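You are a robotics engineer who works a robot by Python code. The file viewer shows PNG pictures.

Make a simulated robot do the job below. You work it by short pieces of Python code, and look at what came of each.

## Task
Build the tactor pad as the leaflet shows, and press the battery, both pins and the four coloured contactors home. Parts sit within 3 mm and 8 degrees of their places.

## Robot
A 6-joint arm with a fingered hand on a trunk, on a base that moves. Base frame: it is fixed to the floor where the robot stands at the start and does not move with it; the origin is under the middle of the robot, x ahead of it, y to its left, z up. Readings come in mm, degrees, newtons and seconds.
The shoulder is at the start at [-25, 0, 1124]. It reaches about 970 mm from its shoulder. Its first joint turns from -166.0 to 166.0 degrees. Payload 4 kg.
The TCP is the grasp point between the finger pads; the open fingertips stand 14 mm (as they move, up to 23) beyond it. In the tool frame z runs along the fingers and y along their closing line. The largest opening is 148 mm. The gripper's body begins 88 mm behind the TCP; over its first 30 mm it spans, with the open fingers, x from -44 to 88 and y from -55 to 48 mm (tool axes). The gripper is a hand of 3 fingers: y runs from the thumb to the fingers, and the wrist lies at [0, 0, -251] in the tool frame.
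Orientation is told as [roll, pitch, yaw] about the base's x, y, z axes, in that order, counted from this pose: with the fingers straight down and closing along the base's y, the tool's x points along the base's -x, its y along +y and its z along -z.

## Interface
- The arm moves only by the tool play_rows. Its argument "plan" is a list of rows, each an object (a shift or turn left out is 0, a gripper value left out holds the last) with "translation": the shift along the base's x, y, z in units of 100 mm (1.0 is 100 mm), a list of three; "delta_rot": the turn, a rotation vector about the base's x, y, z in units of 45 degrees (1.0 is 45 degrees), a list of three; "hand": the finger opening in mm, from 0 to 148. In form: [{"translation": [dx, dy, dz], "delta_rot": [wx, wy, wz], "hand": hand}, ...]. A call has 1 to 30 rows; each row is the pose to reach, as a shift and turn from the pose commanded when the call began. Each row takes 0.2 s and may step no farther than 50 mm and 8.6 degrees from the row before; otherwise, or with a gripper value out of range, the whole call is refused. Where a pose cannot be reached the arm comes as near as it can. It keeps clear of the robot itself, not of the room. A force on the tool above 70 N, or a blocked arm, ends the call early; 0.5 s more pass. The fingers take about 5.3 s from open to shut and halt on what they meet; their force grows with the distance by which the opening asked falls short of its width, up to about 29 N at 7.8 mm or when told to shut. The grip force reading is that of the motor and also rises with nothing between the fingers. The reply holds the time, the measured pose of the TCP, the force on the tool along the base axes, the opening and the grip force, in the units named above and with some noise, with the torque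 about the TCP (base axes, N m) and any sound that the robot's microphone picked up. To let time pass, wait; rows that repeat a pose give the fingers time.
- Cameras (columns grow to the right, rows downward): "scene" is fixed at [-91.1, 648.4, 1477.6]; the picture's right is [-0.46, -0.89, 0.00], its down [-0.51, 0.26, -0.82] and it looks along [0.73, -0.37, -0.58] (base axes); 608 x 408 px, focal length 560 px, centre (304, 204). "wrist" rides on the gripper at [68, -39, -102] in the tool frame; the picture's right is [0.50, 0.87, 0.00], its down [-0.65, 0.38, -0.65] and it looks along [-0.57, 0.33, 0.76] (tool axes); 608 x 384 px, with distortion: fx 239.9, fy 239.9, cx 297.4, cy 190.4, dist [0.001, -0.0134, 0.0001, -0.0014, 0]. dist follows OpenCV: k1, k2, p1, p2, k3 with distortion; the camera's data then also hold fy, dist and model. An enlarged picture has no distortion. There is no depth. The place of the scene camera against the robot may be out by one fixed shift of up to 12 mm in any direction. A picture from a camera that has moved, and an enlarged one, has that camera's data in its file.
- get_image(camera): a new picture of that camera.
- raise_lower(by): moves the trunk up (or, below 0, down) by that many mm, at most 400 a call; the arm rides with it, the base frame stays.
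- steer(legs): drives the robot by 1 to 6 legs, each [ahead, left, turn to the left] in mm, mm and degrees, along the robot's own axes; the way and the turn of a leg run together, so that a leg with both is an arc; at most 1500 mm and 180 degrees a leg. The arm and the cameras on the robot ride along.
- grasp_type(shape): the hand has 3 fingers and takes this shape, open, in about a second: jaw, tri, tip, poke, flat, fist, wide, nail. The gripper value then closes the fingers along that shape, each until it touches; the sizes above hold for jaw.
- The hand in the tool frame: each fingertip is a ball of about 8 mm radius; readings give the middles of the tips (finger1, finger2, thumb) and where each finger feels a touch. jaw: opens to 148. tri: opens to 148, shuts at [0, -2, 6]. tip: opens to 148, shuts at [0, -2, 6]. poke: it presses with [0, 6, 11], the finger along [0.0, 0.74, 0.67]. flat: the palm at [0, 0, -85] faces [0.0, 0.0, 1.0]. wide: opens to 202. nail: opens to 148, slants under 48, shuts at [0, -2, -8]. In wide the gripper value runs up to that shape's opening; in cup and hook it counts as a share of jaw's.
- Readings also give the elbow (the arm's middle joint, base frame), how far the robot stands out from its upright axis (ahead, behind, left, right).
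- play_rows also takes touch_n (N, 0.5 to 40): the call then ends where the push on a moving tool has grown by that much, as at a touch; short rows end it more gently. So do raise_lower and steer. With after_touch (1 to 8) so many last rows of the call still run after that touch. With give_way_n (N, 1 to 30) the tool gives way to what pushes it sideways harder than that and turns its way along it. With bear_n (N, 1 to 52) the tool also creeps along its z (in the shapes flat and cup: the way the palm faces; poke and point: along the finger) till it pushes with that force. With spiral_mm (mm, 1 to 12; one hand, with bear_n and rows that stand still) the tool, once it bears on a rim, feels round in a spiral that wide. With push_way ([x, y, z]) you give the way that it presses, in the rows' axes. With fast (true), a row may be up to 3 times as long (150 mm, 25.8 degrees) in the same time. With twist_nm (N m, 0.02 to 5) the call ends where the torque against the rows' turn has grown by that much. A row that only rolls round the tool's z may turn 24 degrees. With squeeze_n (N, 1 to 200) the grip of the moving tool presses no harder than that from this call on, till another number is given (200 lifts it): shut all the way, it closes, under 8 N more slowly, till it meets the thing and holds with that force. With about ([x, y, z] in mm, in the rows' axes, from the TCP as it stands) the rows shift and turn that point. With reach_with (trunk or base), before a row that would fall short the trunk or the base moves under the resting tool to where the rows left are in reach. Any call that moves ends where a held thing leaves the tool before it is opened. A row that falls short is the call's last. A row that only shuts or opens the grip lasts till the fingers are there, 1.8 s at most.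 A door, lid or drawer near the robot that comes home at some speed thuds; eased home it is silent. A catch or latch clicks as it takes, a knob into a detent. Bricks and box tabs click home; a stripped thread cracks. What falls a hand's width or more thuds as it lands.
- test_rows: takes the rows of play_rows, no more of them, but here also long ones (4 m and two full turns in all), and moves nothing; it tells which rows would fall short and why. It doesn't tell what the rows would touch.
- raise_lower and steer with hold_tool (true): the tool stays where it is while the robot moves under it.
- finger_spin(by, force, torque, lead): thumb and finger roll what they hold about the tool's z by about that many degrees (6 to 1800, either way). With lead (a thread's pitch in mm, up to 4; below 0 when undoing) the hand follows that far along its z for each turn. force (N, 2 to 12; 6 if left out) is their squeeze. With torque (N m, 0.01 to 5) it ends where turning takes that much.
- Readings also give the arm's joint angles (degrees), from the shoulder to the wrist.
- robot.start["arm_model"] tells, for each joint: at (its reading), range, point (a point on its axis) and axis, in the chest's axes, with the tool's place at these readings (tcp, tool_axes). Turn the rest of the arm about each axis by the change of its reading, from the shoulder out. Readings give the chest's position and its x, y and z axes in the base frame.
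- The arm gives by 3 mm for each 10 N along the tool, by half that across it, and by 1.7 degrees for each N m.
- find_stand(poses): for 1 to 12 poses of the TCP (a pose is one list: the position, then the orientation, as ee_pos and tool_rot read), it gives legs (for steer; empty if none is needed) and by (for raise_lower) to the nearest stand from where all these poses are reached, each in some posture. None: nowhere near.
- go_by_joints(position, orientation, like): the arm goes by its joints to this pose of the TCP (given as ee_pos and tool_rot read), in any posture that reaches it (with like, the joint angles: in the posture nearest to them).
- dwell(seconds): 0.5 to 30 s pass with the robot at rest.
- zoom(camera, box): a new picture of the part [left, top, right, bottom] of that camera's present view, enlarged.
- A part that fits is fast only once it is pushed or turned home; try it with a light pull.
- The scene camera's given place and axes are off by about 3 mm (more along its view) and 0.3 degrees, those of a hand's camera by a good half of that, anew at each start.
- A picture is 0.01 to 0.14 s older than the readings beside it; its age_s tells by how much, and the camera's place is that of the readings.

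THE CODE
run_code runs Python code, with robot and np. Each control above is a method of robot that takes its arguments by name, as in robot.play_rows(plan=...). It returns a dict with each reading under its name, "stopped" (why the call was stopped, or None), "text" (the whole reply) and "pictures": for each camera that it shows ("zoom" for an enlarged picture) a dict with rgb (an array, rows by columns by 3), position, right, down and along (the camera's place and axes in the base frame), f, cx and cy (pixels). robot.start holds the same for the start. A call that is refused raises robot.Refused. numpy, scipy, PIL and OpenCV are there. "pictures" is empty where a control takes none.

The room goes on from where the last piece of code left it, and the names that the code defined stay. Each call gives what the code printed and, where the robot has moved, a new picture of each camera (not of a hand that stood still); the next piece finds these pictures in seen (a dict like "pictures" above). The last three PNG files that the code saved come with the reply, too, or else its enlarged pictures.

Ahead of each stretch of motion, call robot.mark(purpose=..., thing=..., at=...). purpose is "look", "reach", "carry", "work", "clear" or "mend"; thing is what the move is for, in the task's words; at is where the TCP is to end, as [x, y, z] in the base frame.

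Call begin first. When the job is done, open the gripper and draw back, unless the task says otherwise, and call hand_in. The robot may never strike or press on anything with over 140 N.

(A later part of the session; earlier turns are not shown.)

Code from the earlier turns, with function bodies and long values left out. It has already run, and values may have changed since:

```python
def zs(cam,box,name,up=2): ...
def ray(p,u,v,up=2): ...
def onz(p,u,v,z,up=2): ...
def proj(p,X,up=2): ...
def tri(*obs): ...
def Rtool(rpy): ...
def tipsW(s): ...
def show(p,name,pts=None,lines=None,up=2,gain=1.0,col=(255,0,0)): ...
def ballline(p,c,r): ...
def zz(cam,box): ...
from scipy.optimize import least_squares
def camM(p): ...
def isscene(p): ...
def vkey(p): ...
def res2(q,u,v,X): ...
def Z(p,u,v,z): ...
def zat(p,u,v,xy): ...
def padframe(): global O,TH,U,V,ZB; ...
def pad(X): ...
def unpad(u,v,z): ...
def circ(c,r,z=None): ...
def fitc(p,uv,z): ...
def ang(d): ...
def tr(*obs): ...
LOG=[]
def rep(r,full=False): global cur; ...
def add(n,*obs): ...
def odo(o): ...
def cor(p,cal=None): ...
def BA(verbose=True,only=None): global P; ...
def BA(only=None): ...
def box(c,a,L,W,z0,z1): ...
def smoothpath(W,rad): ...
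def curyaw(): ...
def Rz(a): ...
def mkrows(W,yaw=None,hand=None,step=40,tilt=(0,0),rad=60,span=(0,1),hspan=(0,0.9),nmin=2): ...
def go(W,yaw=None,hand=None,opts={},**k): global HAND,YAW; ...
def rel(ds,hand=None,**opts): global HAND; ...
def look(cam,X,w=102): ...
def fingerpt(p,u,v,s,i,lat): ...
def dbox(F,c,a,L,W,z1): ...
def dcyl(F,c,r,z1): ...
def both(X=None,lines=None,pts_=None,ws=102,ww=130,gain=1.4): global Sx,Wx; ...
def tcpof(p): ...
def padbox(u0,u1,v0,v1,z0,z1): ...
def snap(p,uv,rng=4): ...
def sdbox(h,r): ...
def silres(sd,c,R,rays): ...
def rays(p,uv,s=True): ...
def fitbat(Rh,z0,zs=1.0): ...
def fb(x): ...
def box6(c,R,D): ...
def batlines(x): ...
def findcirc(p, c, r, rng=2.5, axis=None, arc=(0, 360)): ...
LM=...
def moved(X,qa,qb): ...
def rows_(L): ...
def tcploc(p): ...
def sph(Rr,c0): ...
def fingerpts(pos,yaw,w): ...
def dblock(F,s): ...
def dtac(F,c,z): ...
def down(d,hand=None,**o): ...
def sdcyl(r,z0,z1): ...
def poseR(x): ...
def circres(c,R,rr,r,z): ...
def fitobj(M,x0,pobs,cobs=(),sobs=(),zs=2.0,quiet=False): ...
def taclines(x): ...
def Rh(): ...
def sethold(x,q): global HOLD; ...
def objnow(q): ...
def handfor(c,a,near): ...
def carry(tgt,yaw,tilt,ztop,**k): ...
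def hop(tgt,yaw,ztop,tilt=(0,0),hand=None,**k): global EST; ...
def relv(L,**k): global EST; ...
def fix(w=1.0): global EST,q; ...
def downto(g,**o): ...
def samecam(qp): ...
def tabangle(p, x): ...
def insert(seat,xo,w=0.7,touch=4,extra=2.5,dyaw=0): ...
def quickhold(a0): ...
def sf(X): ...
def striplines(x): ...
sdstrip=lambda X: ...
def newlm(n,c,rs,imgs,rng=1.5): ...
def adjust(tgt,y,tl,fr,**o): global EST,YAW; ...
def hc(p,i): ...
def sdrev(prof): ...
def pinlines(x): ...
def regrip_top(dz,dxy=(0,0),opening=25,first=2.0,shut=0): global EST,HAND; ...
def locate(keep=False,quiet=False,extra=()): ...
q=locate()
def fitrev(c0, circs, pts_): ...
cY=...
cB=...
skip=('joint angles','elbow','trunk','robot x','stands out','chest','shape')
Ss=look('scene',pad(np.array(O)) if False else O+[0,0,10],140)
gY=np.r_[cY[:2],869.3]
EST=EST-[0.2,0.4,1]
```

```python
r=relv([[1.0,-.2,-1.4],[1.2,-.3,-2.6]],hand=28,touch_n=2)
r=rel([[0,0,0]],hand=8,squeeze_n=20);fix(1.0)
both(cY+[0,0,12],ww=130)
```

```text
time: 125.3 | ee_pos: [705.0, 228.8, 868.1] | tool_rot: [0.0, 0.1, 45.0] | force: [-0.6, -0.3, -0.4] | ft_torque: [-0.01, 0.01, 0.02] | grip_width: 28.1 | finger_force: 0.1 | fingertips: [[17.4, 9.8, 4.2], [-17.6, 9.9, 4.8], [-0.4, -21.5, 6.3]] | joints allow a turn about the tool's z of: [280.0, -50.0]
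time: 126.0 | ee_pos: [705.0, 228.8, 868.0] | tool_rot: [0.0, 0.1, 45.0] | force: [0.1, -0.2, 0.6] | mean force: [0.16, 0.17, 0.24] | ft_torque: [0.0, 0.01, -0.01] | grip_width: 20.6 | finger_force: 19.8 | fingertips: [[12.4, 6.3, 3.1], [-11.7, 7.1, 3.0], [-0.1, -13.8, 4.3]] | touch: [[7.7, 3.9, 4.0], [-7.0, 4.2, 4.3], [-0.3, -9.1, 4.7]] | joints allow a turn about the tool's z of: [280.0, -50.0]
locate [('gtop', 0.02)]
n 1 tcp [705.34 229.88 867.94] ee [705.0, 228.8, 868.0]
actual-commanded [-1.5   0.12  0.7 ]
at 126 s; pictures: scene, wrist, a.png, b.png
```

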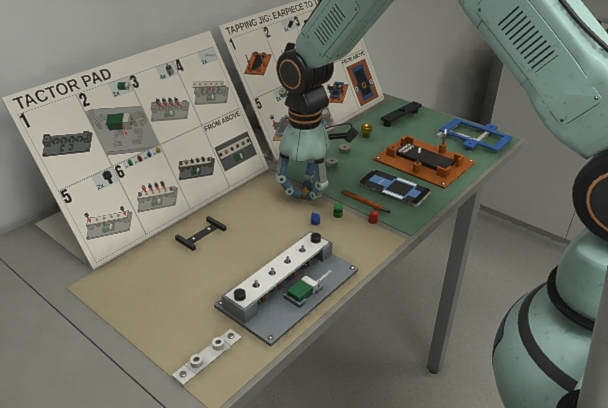

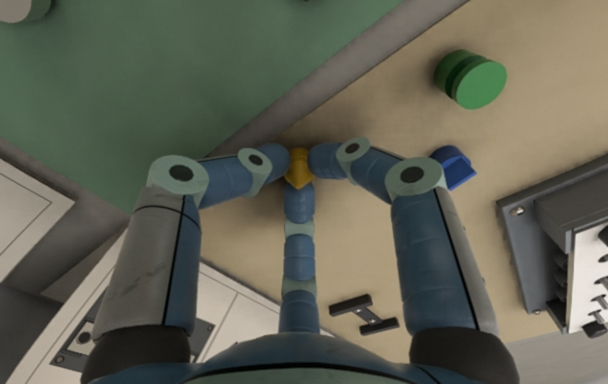

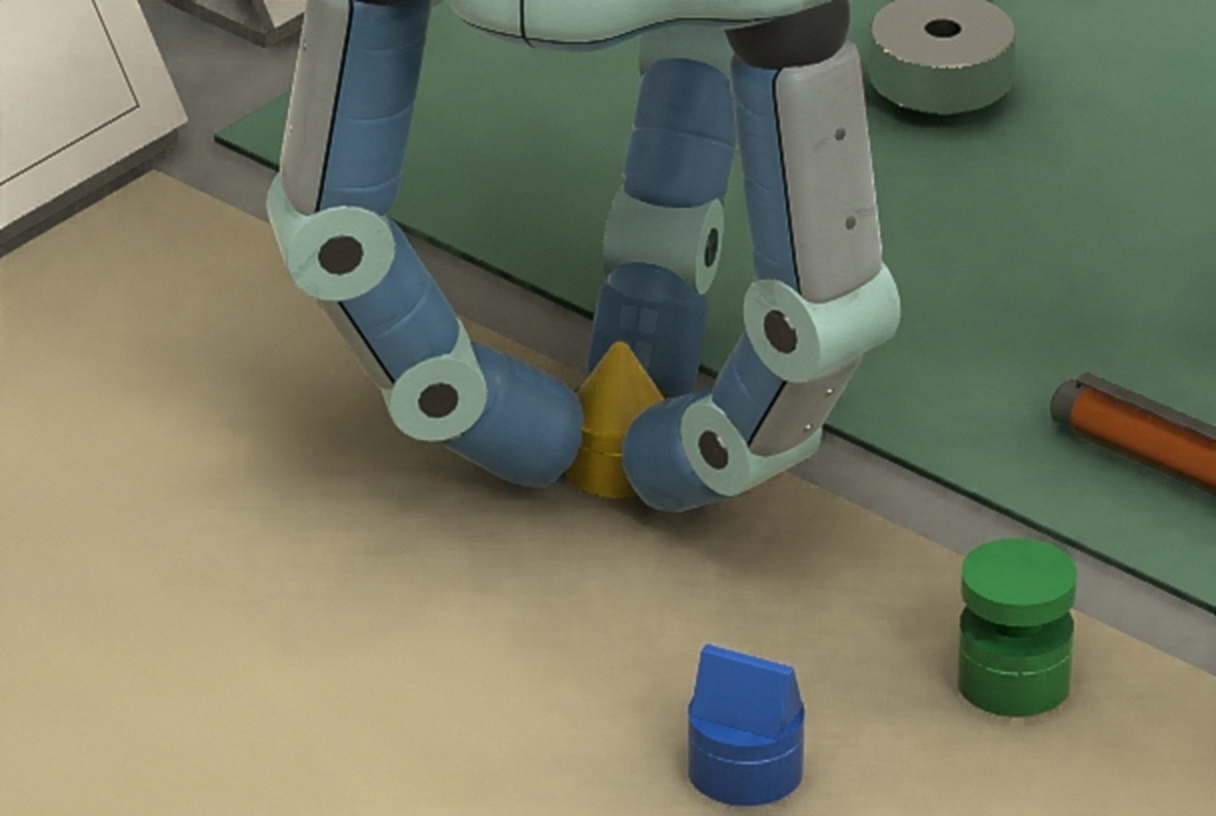

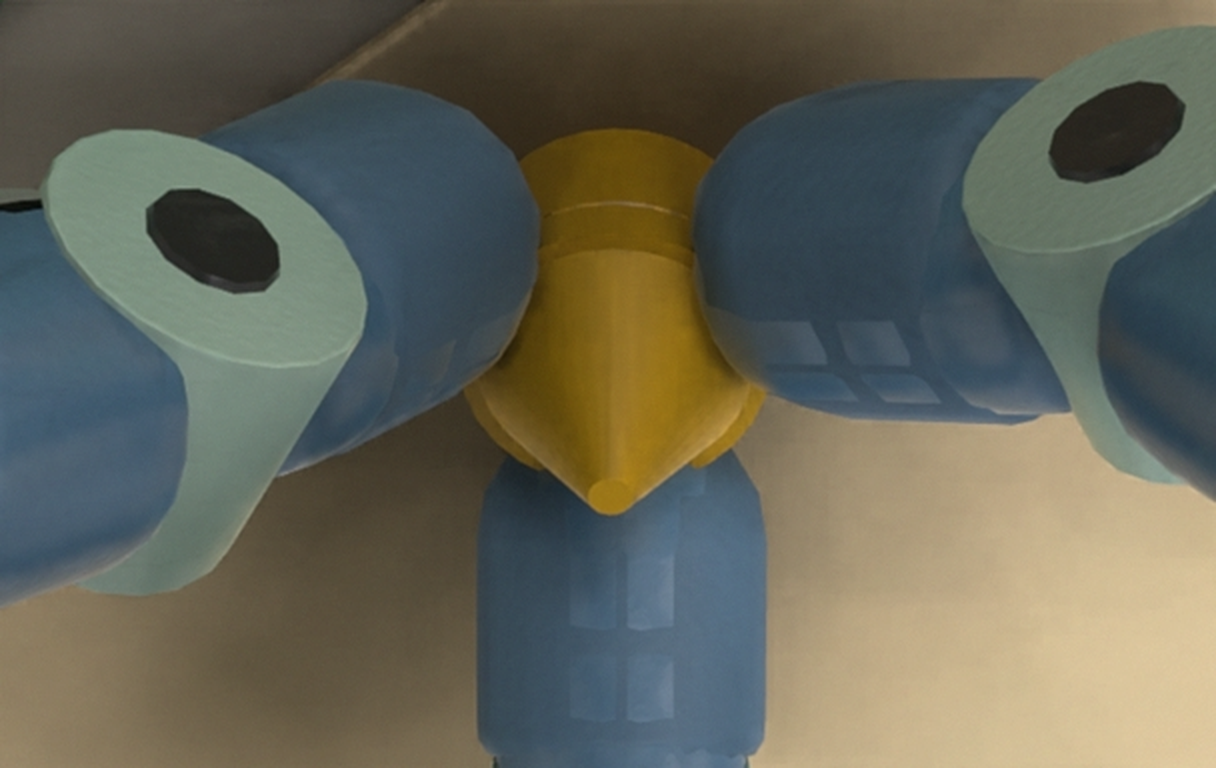

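```python
MY={'top':np.array([0,0,23.4])}
x=fitobj(MY,np.r_[cY,0,0,0],[(Wx,{'top':(612,496)}),(Sx,{'top':(620,345)})],cobs=[(Wx,[(540,150),(575,134),(615,128),(660,134),(700,151)],9,0),(Wx,[(472,405),(490,434),(520,459),(715,457),(740,435),(758,407)],9,11.5),(Sx,[(575,485),(595,495),(620,498)],9,0)])
sethold(x,q);print(HOLD[0])
seatY=np.r_[(P['tip0'][:2]*.6+P['ring0'][:2]*.4),887.9]
h,y,tl=handfor(seatY,x[5]+5,50);print(h,y,tl)
```

```text
pose [705.1  229.23 853.64   1.58   0.55  -0.  ] sd [ 0.11  0.1   0.07  0.58  0.46 90.  ] maxres 0.32
[ -0.6   -0.29 -14.3 ]
[487.44 426.35 902.18] 49.98787320484776 [-1.6  -0.62]
at 126 s; pictures: none, as the robot has not moved
```

```python
robot.mark(purpose='carry',thing='yellow contactor',at=[float(v) for v in h])
LM.pop('pl1',None)
hop(h+[0,0,14.5],y,936,tilt=tuple(tl));fix(0.6);xo=objnow(q);print(xo,seatY)
def cmodel(x,top=23.4,rt=1.1):
    R=poseR(x);return [x[:3]+R.apply(circ(np.array([0,0,z_]),r_)) for z_,r_ in ((0,9),(11.5,9),(top,rt))]
both(xo[:3]+[0,0,5],lines=cmodel(xo)+[circ(np.r_[seatY[:2],896.4],1.75),circ(P['pl1'],5.8)],ww=130)
```

```text
15 rows; err [-1.51  2.33  0.06]
time: 129.5 | ee_pos: [485.6, 427.6, 916.8] | tool_rot: [-1.3, 0.7, 49.8] | force: [0.0, -0.3, -0.1] | ft_torque: [0.02, 0.0, 0.02] | grip_width: 19.0 | finger_force: 19.8 | fingertips: [[11.7, 7.1, 4.2], [-12.1, 5.4, 4.5], [-0.1, -13.8, 4.3]] | touch: [[7.5, 4.8, 4.5], [-7.0, 3.8, 5.0], [-0.2, -8.8, 5.2]] | joints allow a turn about the tool's z of: [250.0, -90.0]
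locate [('scFL', 0.07), ('pl2', 0.17), ('pl3', 0.12)]
n 3 tcp [486.23 425.51 916.51] ee [485.6, 427.6, 916.8]
actual-commanded [-1.21 -0.84 -0.17]
[486.2  424.51 902.23   0.23   0.08   4.8 ] [487.43 425.3  887.9 ]
at 129 s; pictures: scene, wrist, a.png, b.png
```

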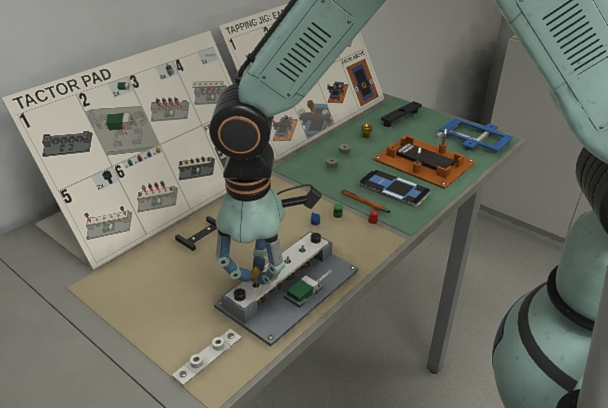

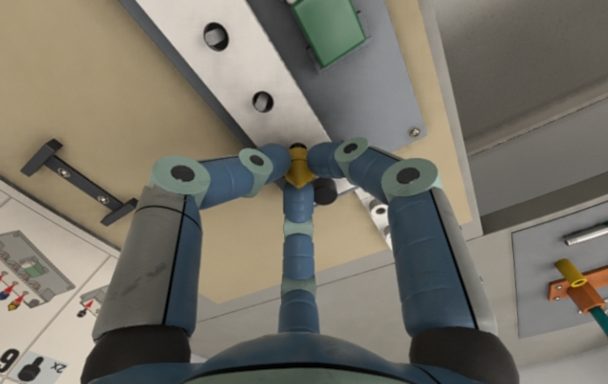

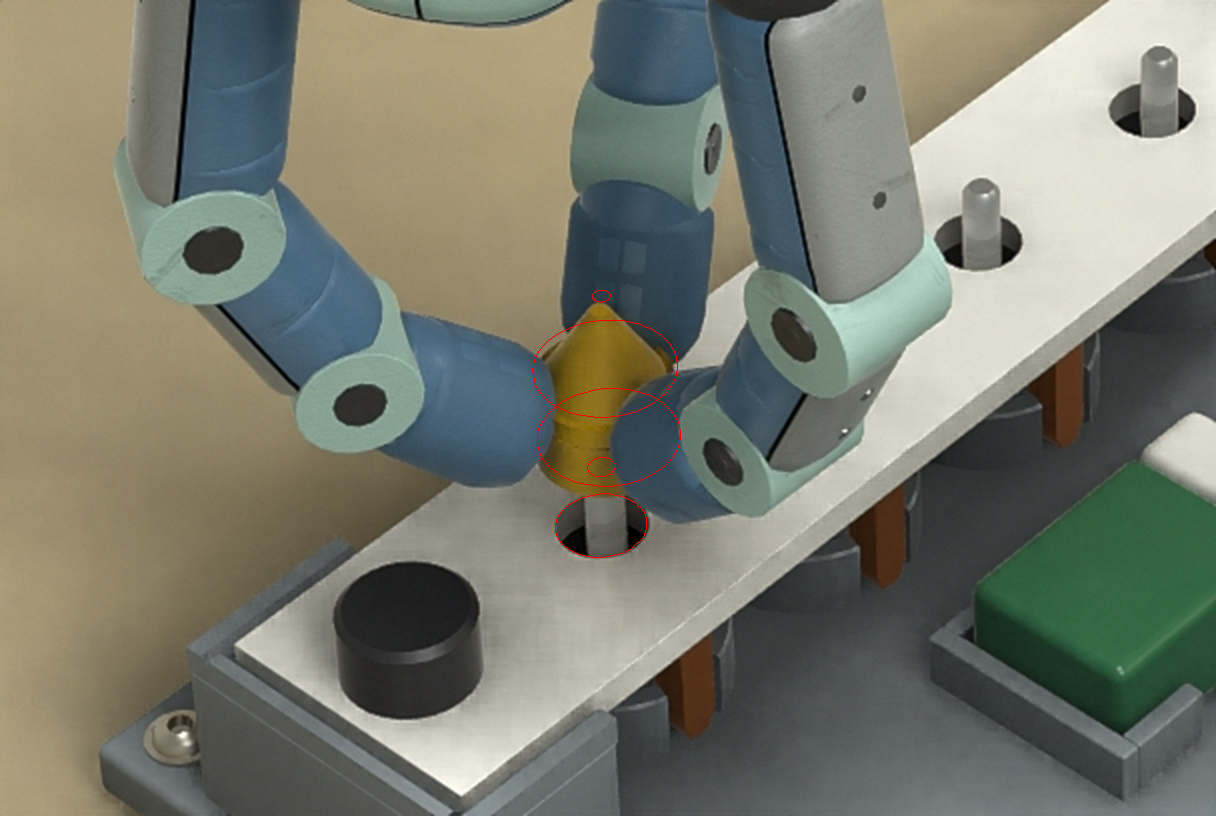

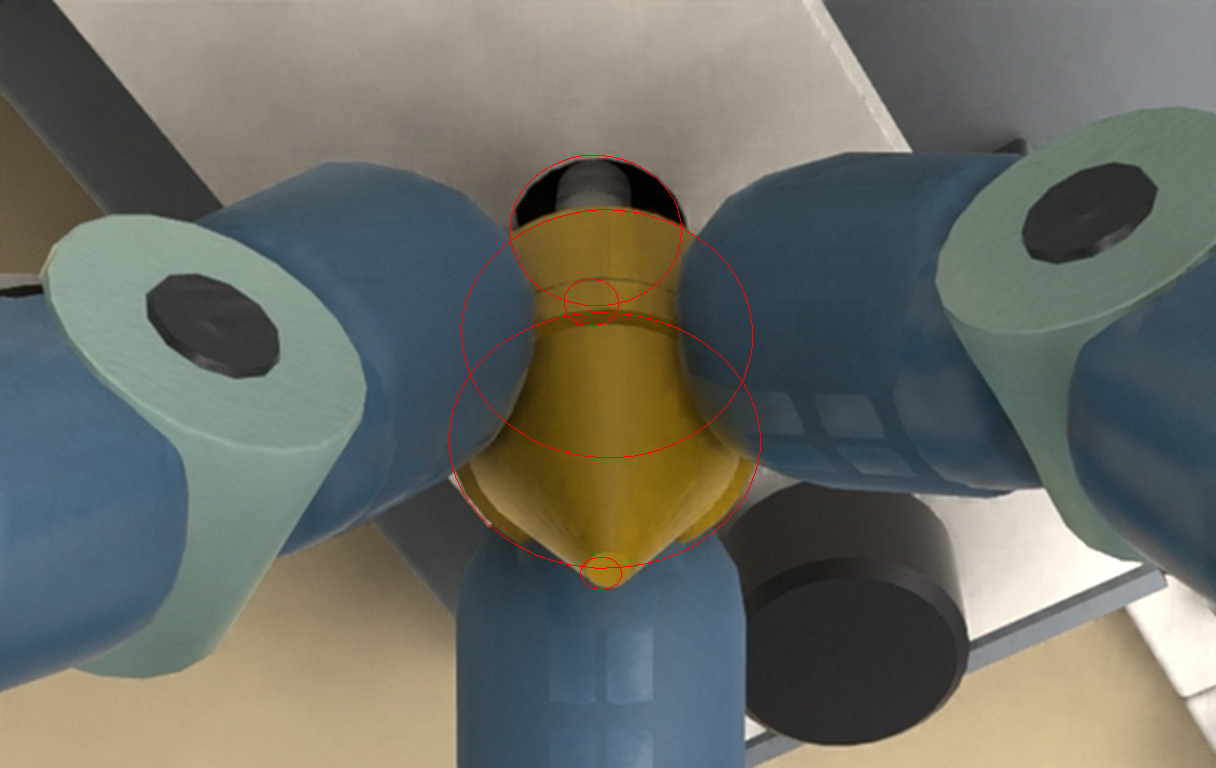

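```python
xo=fitobj(MY,xo,[(Wx,{'top':(604,570)}),(Sx,{'top':(600,309)})],cobs=[(Wx,[(525,228),(560,213),(600,207),(640,210),(680,224)],9,0),(Wx,[(465,480),(483,510),(510,535),(700,535),(730,511),(750,478)],9,11.5),(Sx,[(548,474),(565,488),(590,496),(610,497)],9,0)])
def shaft(i,sobs):
    x=fitobj({},np.r_[P['tip%d'%i],0,0,0],[],sobs=[(p,uv,sdcyl(2.6,-25,0)) for p,uv in sobs],quiet=True)
    rr=[rays(p,uv) for p,uv in sobs]
    f=lambda v:np.concatenate([silres(sdcyl(v[2],-25,0),np.r_[v[:2],896.4],np.eye(3),r_) for r_ in rr])
    s=least_squares(f,np.r_[P['tip%d'%i][:2],2.6],diff_step=1e-5);print('shaft',s.x,s.fun);return s.x
s0=shaft(0,[(Sx,[(585,508),(587,540),(627,508),(628,540)]),(Wx,[(557,203),(631,200),(558,185),(630,185)])]);print(P['tip0'],seatY)
```

```text
pose [486.52 424.97 900.73  -0.49  -0.97   4.8 ] sd [ 0.14  0.11  0.08  0.83  0.71 90.  ] maxres 0.35
shaft [487.53 425.15   2.51] [ 0.02  0.06  0.05  0.03 -0.   -0.05 -0.08 -0.03]
[487.7  425.18 896.4 ] [487.43 425.3  887.9 ]
at 129 s; pictures: none, as the robot has not moved
```

```python
seatY=np.r_[s0[:2],887.9]
r=insert(seatY,xo,w=0.7,touch=5,extra=1.5);fix(1.0)
both(seatY+[0,0,12],lines=cmodel(np.r_[seatY,0,0,0]),ww=130)
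```

```text
time: 131.7 | ee_pos: [486.6, 426.7, 904.7] | tool_rot: [-1.2, 0.6, 49.7] | force: [0.2, 0.3, 0.2] | ft_torque: [0.02, 0.03, 0.0] | grip_width: 18.5 | finger_force: 19.6 | fingertips: [[11.7, 7.1, 4.2], [-10.8, 6.2, 3.4], [-0.1, -13.8, 4.3]] | touch: [[7.9, 4.6, 5.0], [-6.8, 4.0, 4.7], [-0.1, -8.6, 4.9]] | joints allow a turn about the tool's z of: [250.0, -90.0] | heard: snap | stopped in row 7: the force on the tool changed by as much as was asked; the commanded pose now lies on the row's line, as far along as the tool got
locate [('scFL', 0.06), ('pl2', 0.22), ('pl3', 0.13)]
n 3 tcp [487.53 425.78 904.8 ] ee [486.6, 426.7, 904.7]
actual-commanded [  0.81  -0.06 -11.78]
at 132 s; pictures: scene, wrist, a.png, b.png
```

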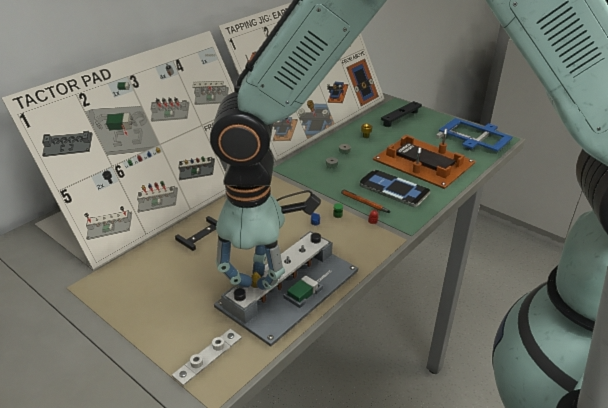

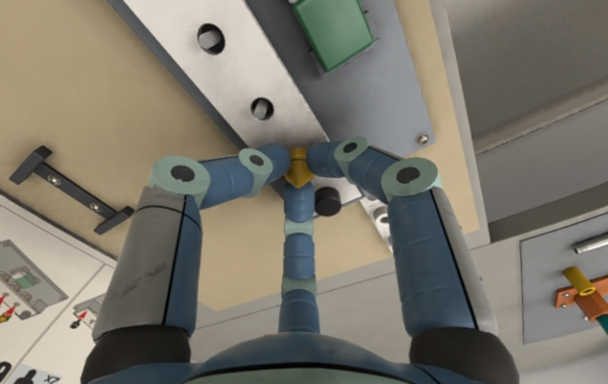

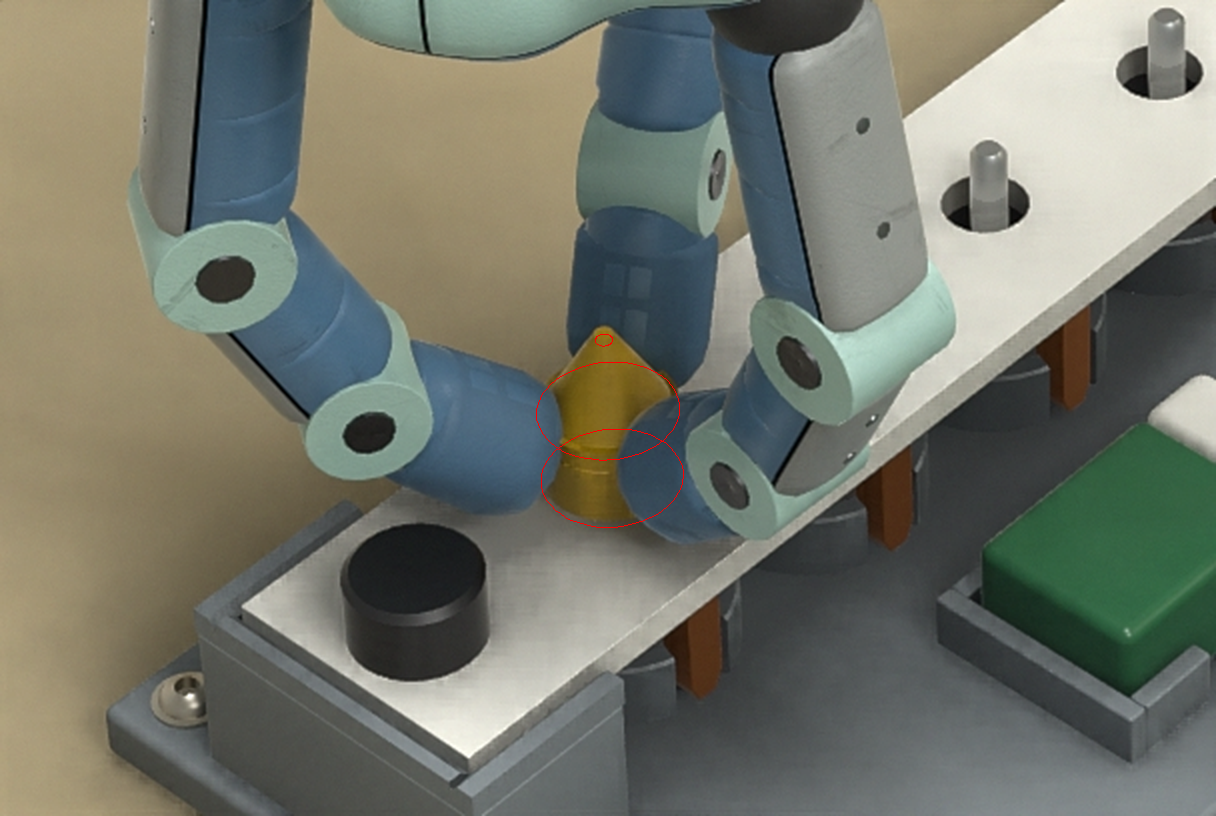

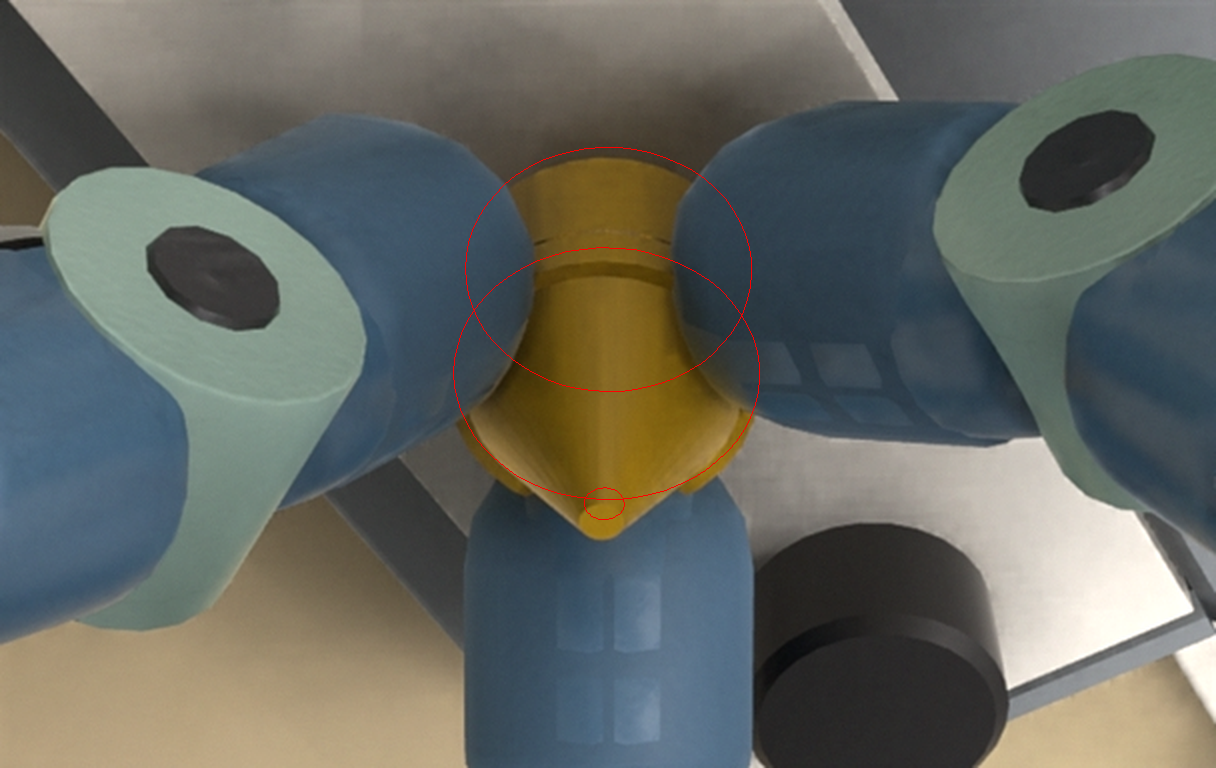

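```python
x1=fitobj(MY,np.r_[seatY,0,0,0],[(Wx,{'top':(601,521)}),(Sx,{'top':(604,332)})],cobs=[(Wx,[(525,177),(560,163),(600,157),(640,160),(680,174)],9,0),(Wx,[(465,432),(483,462),(510,487),(700,484),(728,461),(748,428)],9,11.5),(Sx,[(552,497),(570,513),(590,520),(615,522)],9,0)])
robot.mark(purpose='work',thing='yellow contactor',at=[float(v) for v in EST-[0,0,1]])
r=rel([[0,0,-1.5],[0,0,-3],[0,0,-4.5]],touch_n=18);q=locate()
both(seatY+[0,0,12],lines=cmodel(x1),ww=130)
```

```text
pose [487.69 425.21 889.1    0.05   0.1   -0.  ] sd [ 0.11  0.09  0.08  0.48  0.44 90.  ] maxres 0.13
time: 132.6 | ee_pos: [487.1, 426.6, 903.9] | tool_rot: [-1.2, 0.5, 49.7] | force: [-1.0, 0.8, 11.5] | ft_torque: [0.02, 0.01, 0.04] | grip_width: 18.9 | finger_force: 20.1 | fingertips: [[11.7, 7.1, 4.2], [-11.9, 5.9, 4.3], [-0.1, -13.8, 4.3]] | touch: [[7.6, 4.0, 4.5], [-8.1, 3.5, 5.5], [0.5, -8.6, 4.8]] | joints allow a turn about the tool's z of: [250.0, -90.0]
locate [('scFL', 0.1), ('pl2', 0.28), ('pl3', 0.09)]
n 3 tcp [488.12 425.62 903.71] ee [487.1, 426.6, 903.9]
at 133 s; pictures: scene, wrist, a.png, b.png
```

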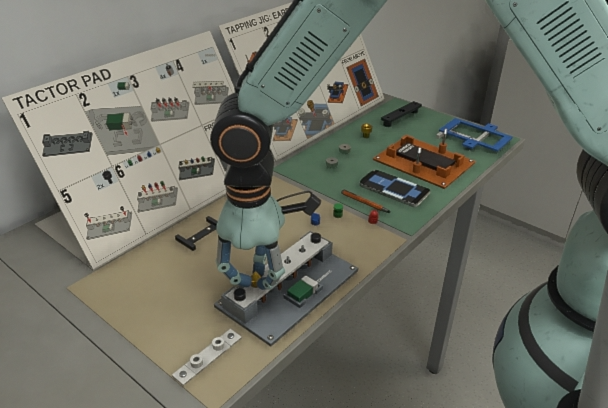

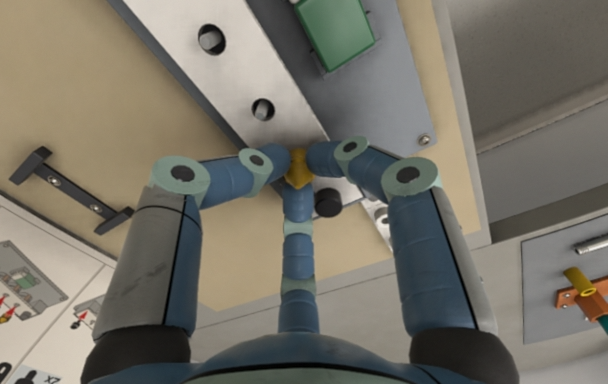

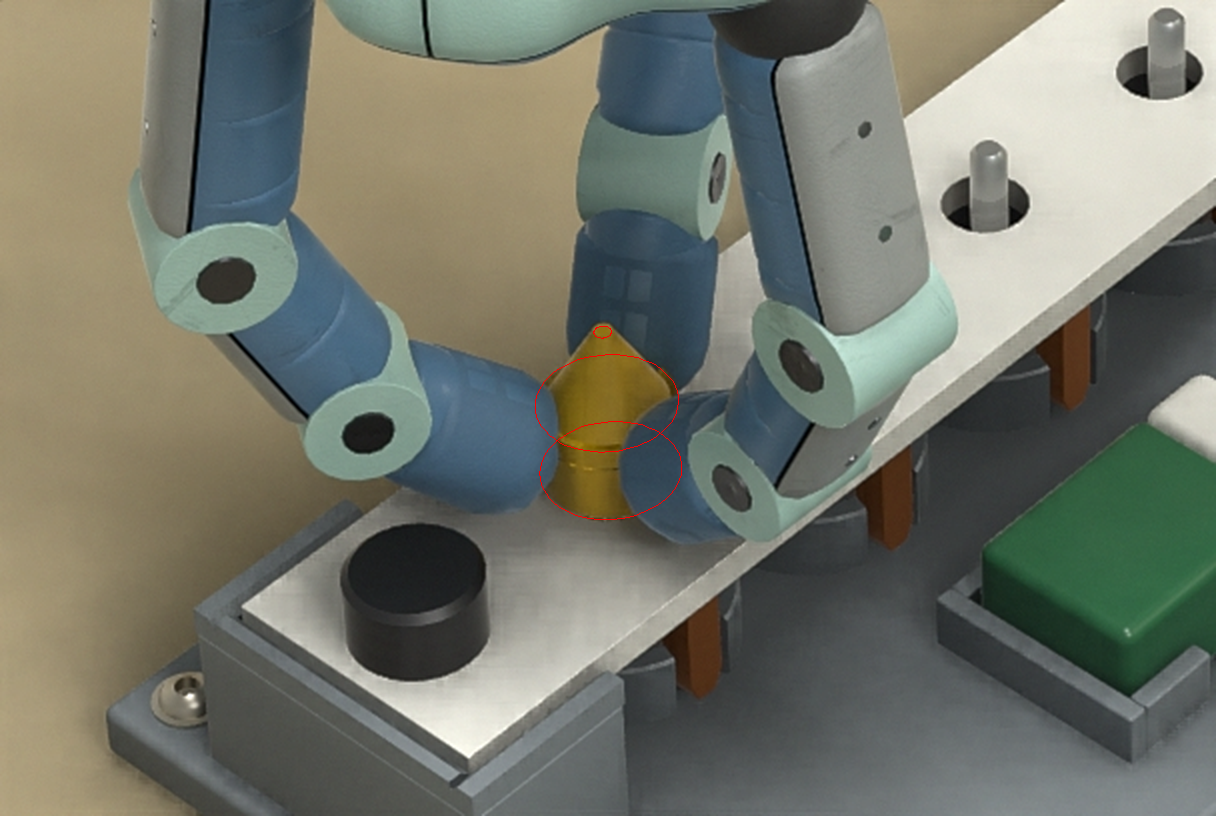

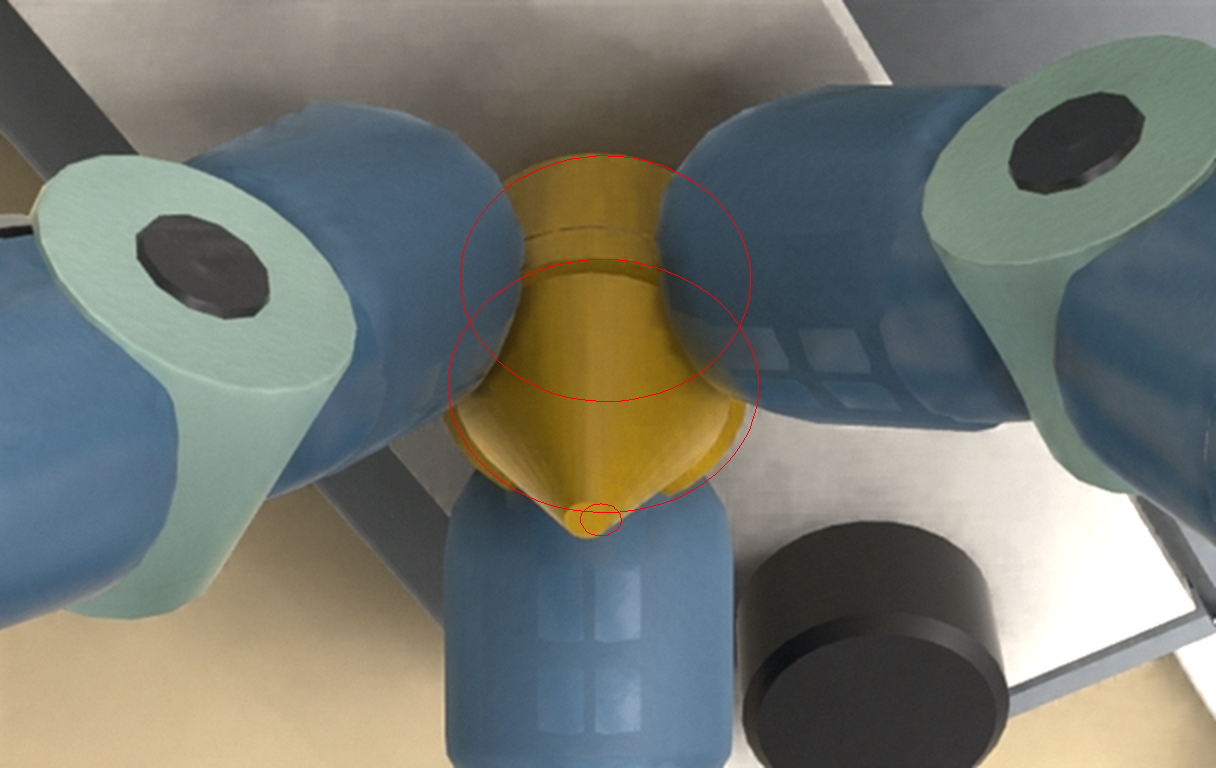

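```python
r=rel([[0,0,3],[0,0,4.8],[0,0,5.8]]);fix(1.0)
both(seatY+[0,0,12],lines=cmodel(x1),ww=130)
```

```text
time: 133.3 | ee_pos: [486.4, 425.9, 904.2] | tool_rot: [-1.2, 0.6, 49.7] | force: [-2.0, 1.3, 0.7] | ft_torque: [0.03, -0.01, 0.03] | grip_width: 18.8 | finger_force: 19.9 | fingertips: [[11.7, 7.1, 4.2], [-11.9, 5.9, 4.3], [-0.1, -13.8, 4.3]] | touch: [[8.0, 3.3, 5.2], [-7.9, 3.2, 4.9], [0.3, -8.5, 4.7]] | joints allow a turn about the tool's z of: [250.0, -90.0]
locate [('scFL', 0.07), ('pl2', 0.27), ('pl3', 0.13)]
n 3 tcp [487.56 425.81 904.95] ee [486.4, 425.9, 904.2]
actual-commanded [0.03 0.02 0.15]
at 133 s; pictures: scene, wrist, a.png, b.png
```

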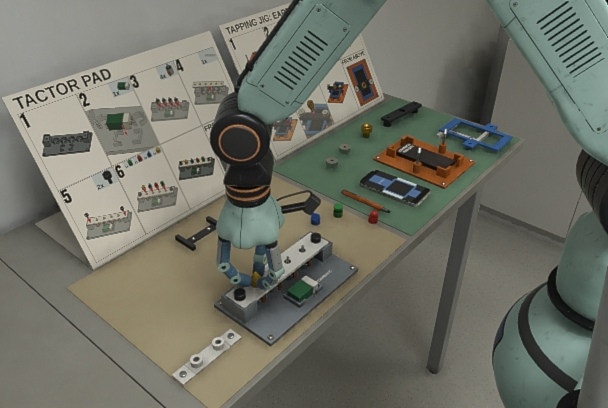

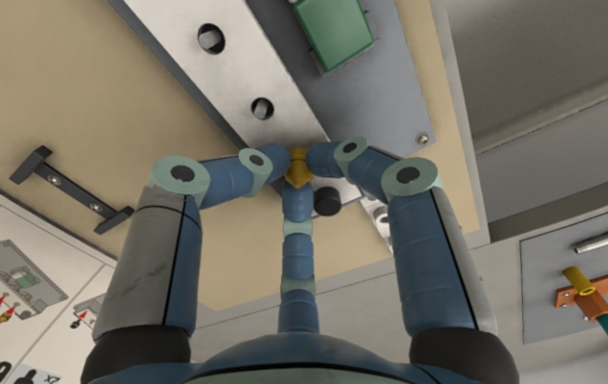

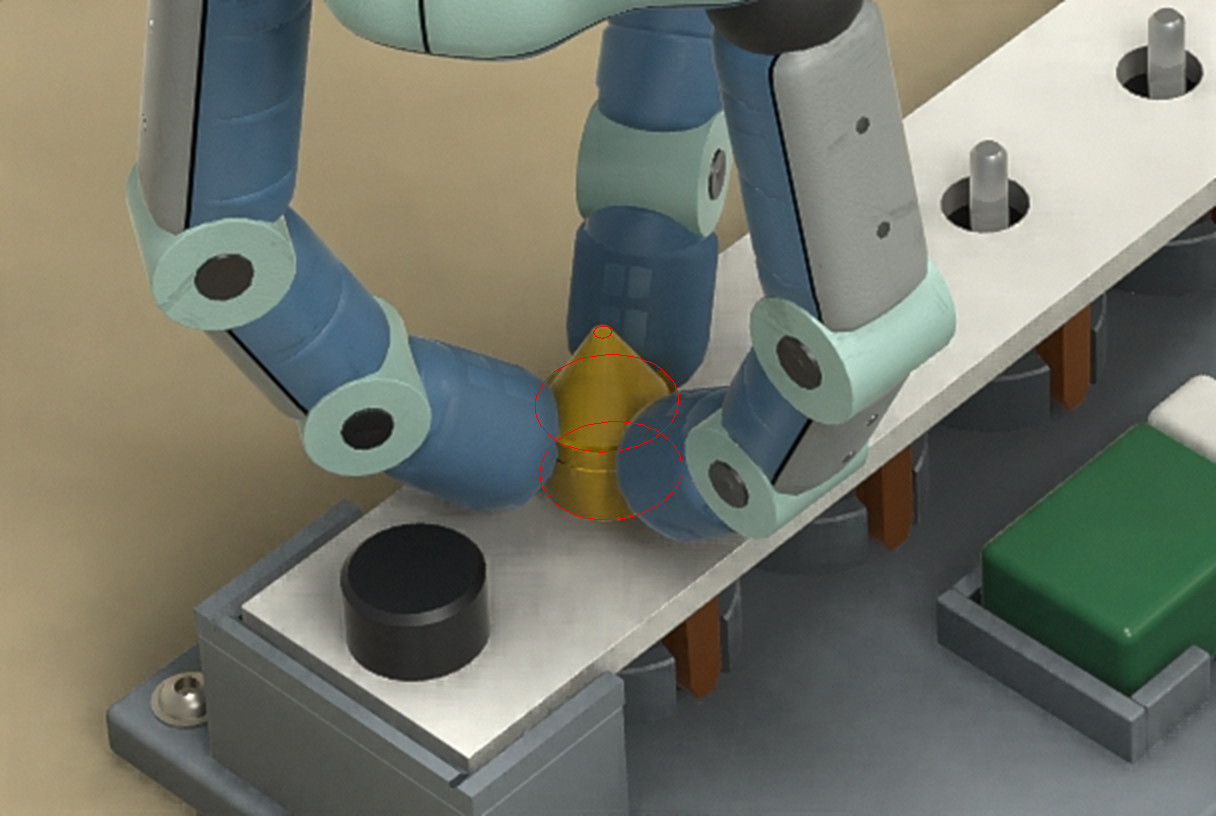

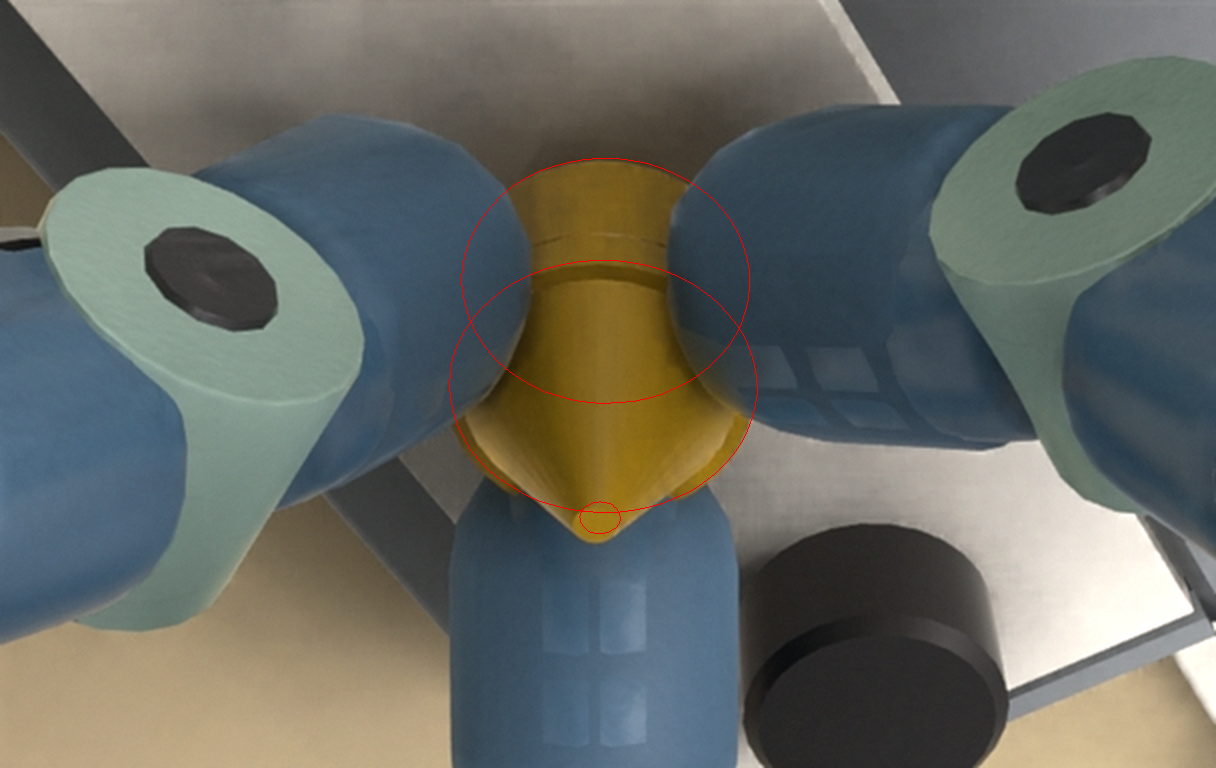

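```python
r=rel([[0,0,1],[0,0,1.8],[0,0,2.5],[0,0,3.1]],touch_n=3);fix(1.0)
both(seatY+[0,0,12],lines=cmodel(x1),ww=130)
```

```text
time: 134.3 | ee_pos: [487.1, 426.3, 904.0] | tool_rot: [-1.2, 0.6, 49.7] | force: [-1.9, 0.5, -0.1] | ft_torque: [0.04, 0.06, -0.02] | grip_width: 17.8 | finger_force: 19.9 | fingertips: [[11.7, 7.1, 4.2], [-11.9, 5.9, 4.3], [-0.1, -13.8, 4.3]] | touch: [[8.6, 4.2, 5.1], [-8.5, 3.6, 4.9], [-0.3, -8.9, 5.1]] | joints allow a turn about the tool's z of: [250.0, -90.0] | stopped in row 3: the force on the tool changed by as much as was asked; the commanded pose now lies on the row's line, as far along as the tool got
locate [('scFL', 0.09), ('pl2', 0.22), ('pl3', 0.12)]
n 3 tcp [487.82 425.7  905.38] ee [487.1, 426.3, 904.0]
actual-commanded [ 0.26 -0.11  0.43]
at 134 s; pictures: scene, wrist, a.png, b.png
```

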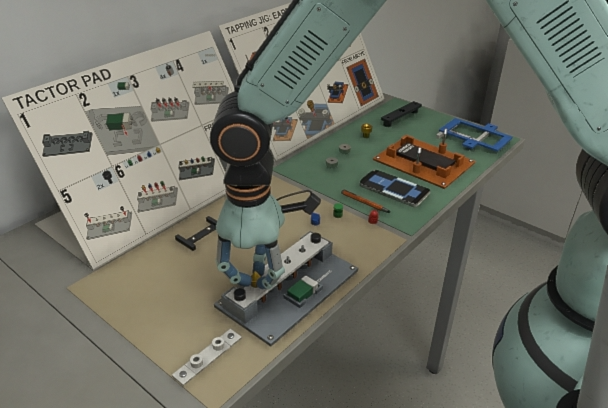

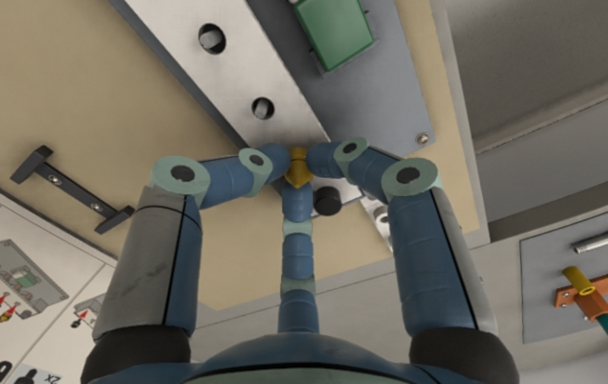

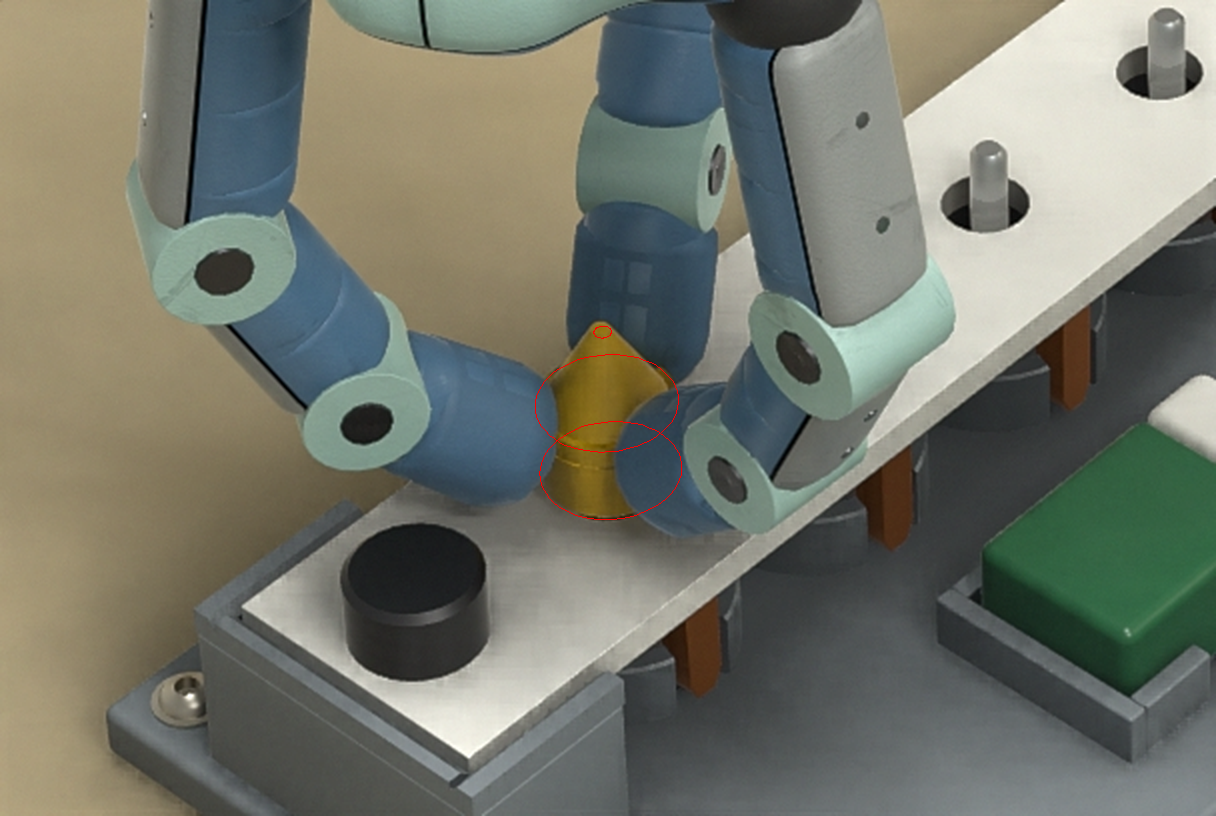

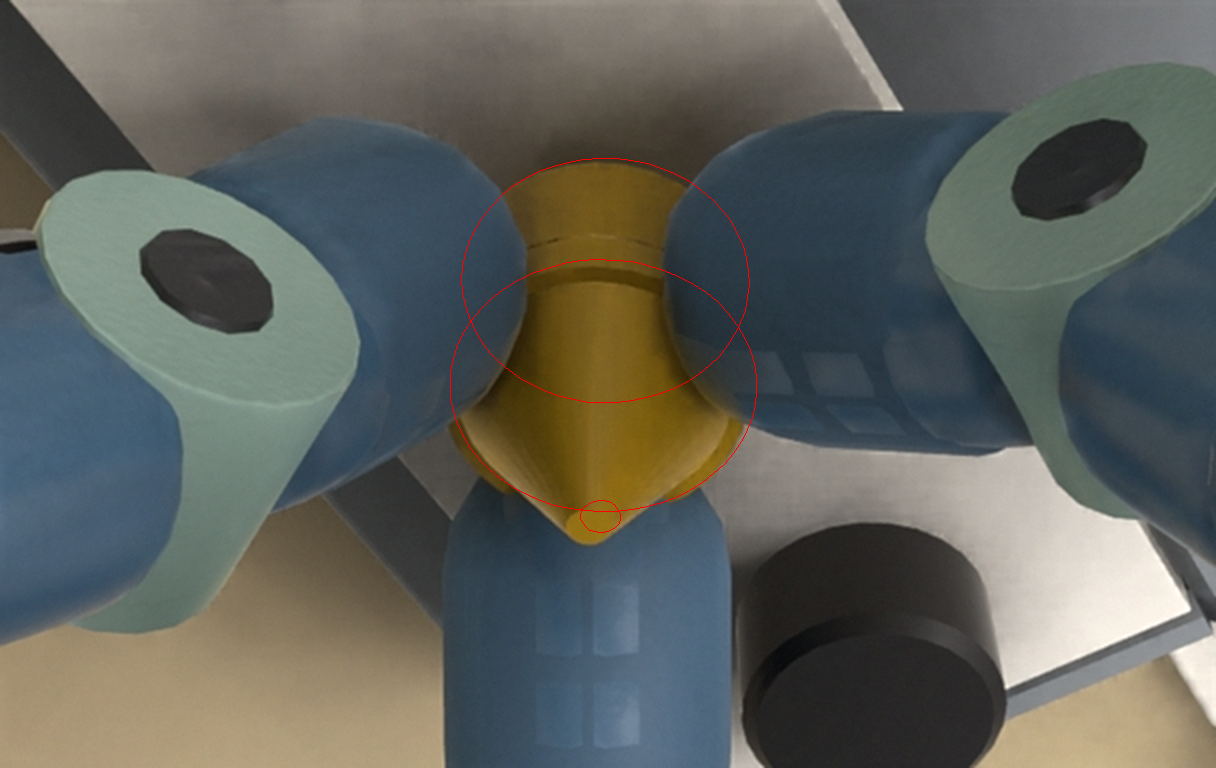

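```python
robot.mark(purpose='clear',thing='yellow contactor',at=[float(v) for v in EST+[0,0,35]])
rel([[0,0,0]],hand=28)
gB=np.r_[cB[:2],867.6]
robot.mark(purpose='reach',thing='blue contactor',at=[float(v) for v in gB])
hop(gB+[0,0,25],56,948,hand=30,hspan=(0.3,0.7),span=(0.2,0.9),rad=25);fix(0.6)
both(cB+[0,0,12],lines=cmodel(np.r_[cB,0,0,0],21.3,1),ww=150)
```

```text
time: 135.7 | ee_pos: [487.5, 426.0, 904.1] | tool_rot: [-1.2, 0.6, 49.8] | force: [0.3, 1.6, 0.3] | mean force: [-0.42, 0.48, 0.3] | ft_torque: [-0.02, 0.01, 0.01] | grip_width: 28.4 | finger_force: 0.0 | fingertips: [[18.2, 9.9, 4.7], [-18.3, 10.2, 4.9], [-0.3, -21.0, 4.6]] | joints allow a turn about the tool's z of: [250.0, -90.0]
12 rows; err [-0.26  0.51 -0.72]
time: 138.6 | ee_pos: [622.8, 249.9, 890.6] | tool_rot: [-0.3, 0.4, 56.0] | force: [-0.2, -0.3, -0.1] | ft_torque: [0.01, 0.0, -0.05] | grip_width: 30.6 | finger_force: 0.1 | fingertips: [[20.5, 11.1, 5.9], [-19.5, 11.6, 5.8], [0.4, -23.4, 5.1]] | joints allow a turn about the tool's z of: [290.0, -50.0]
locate [('scFR', 0.05), ('gtop', 0.03)]
n 2 tcp [622.13 249.91 892.05] ee [622.8, 249.9, 890.6]
actual-commanded [-1.25  0.82 -0.55]
at 139 s; pictures: scene, wrist, a.png, b.png
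```

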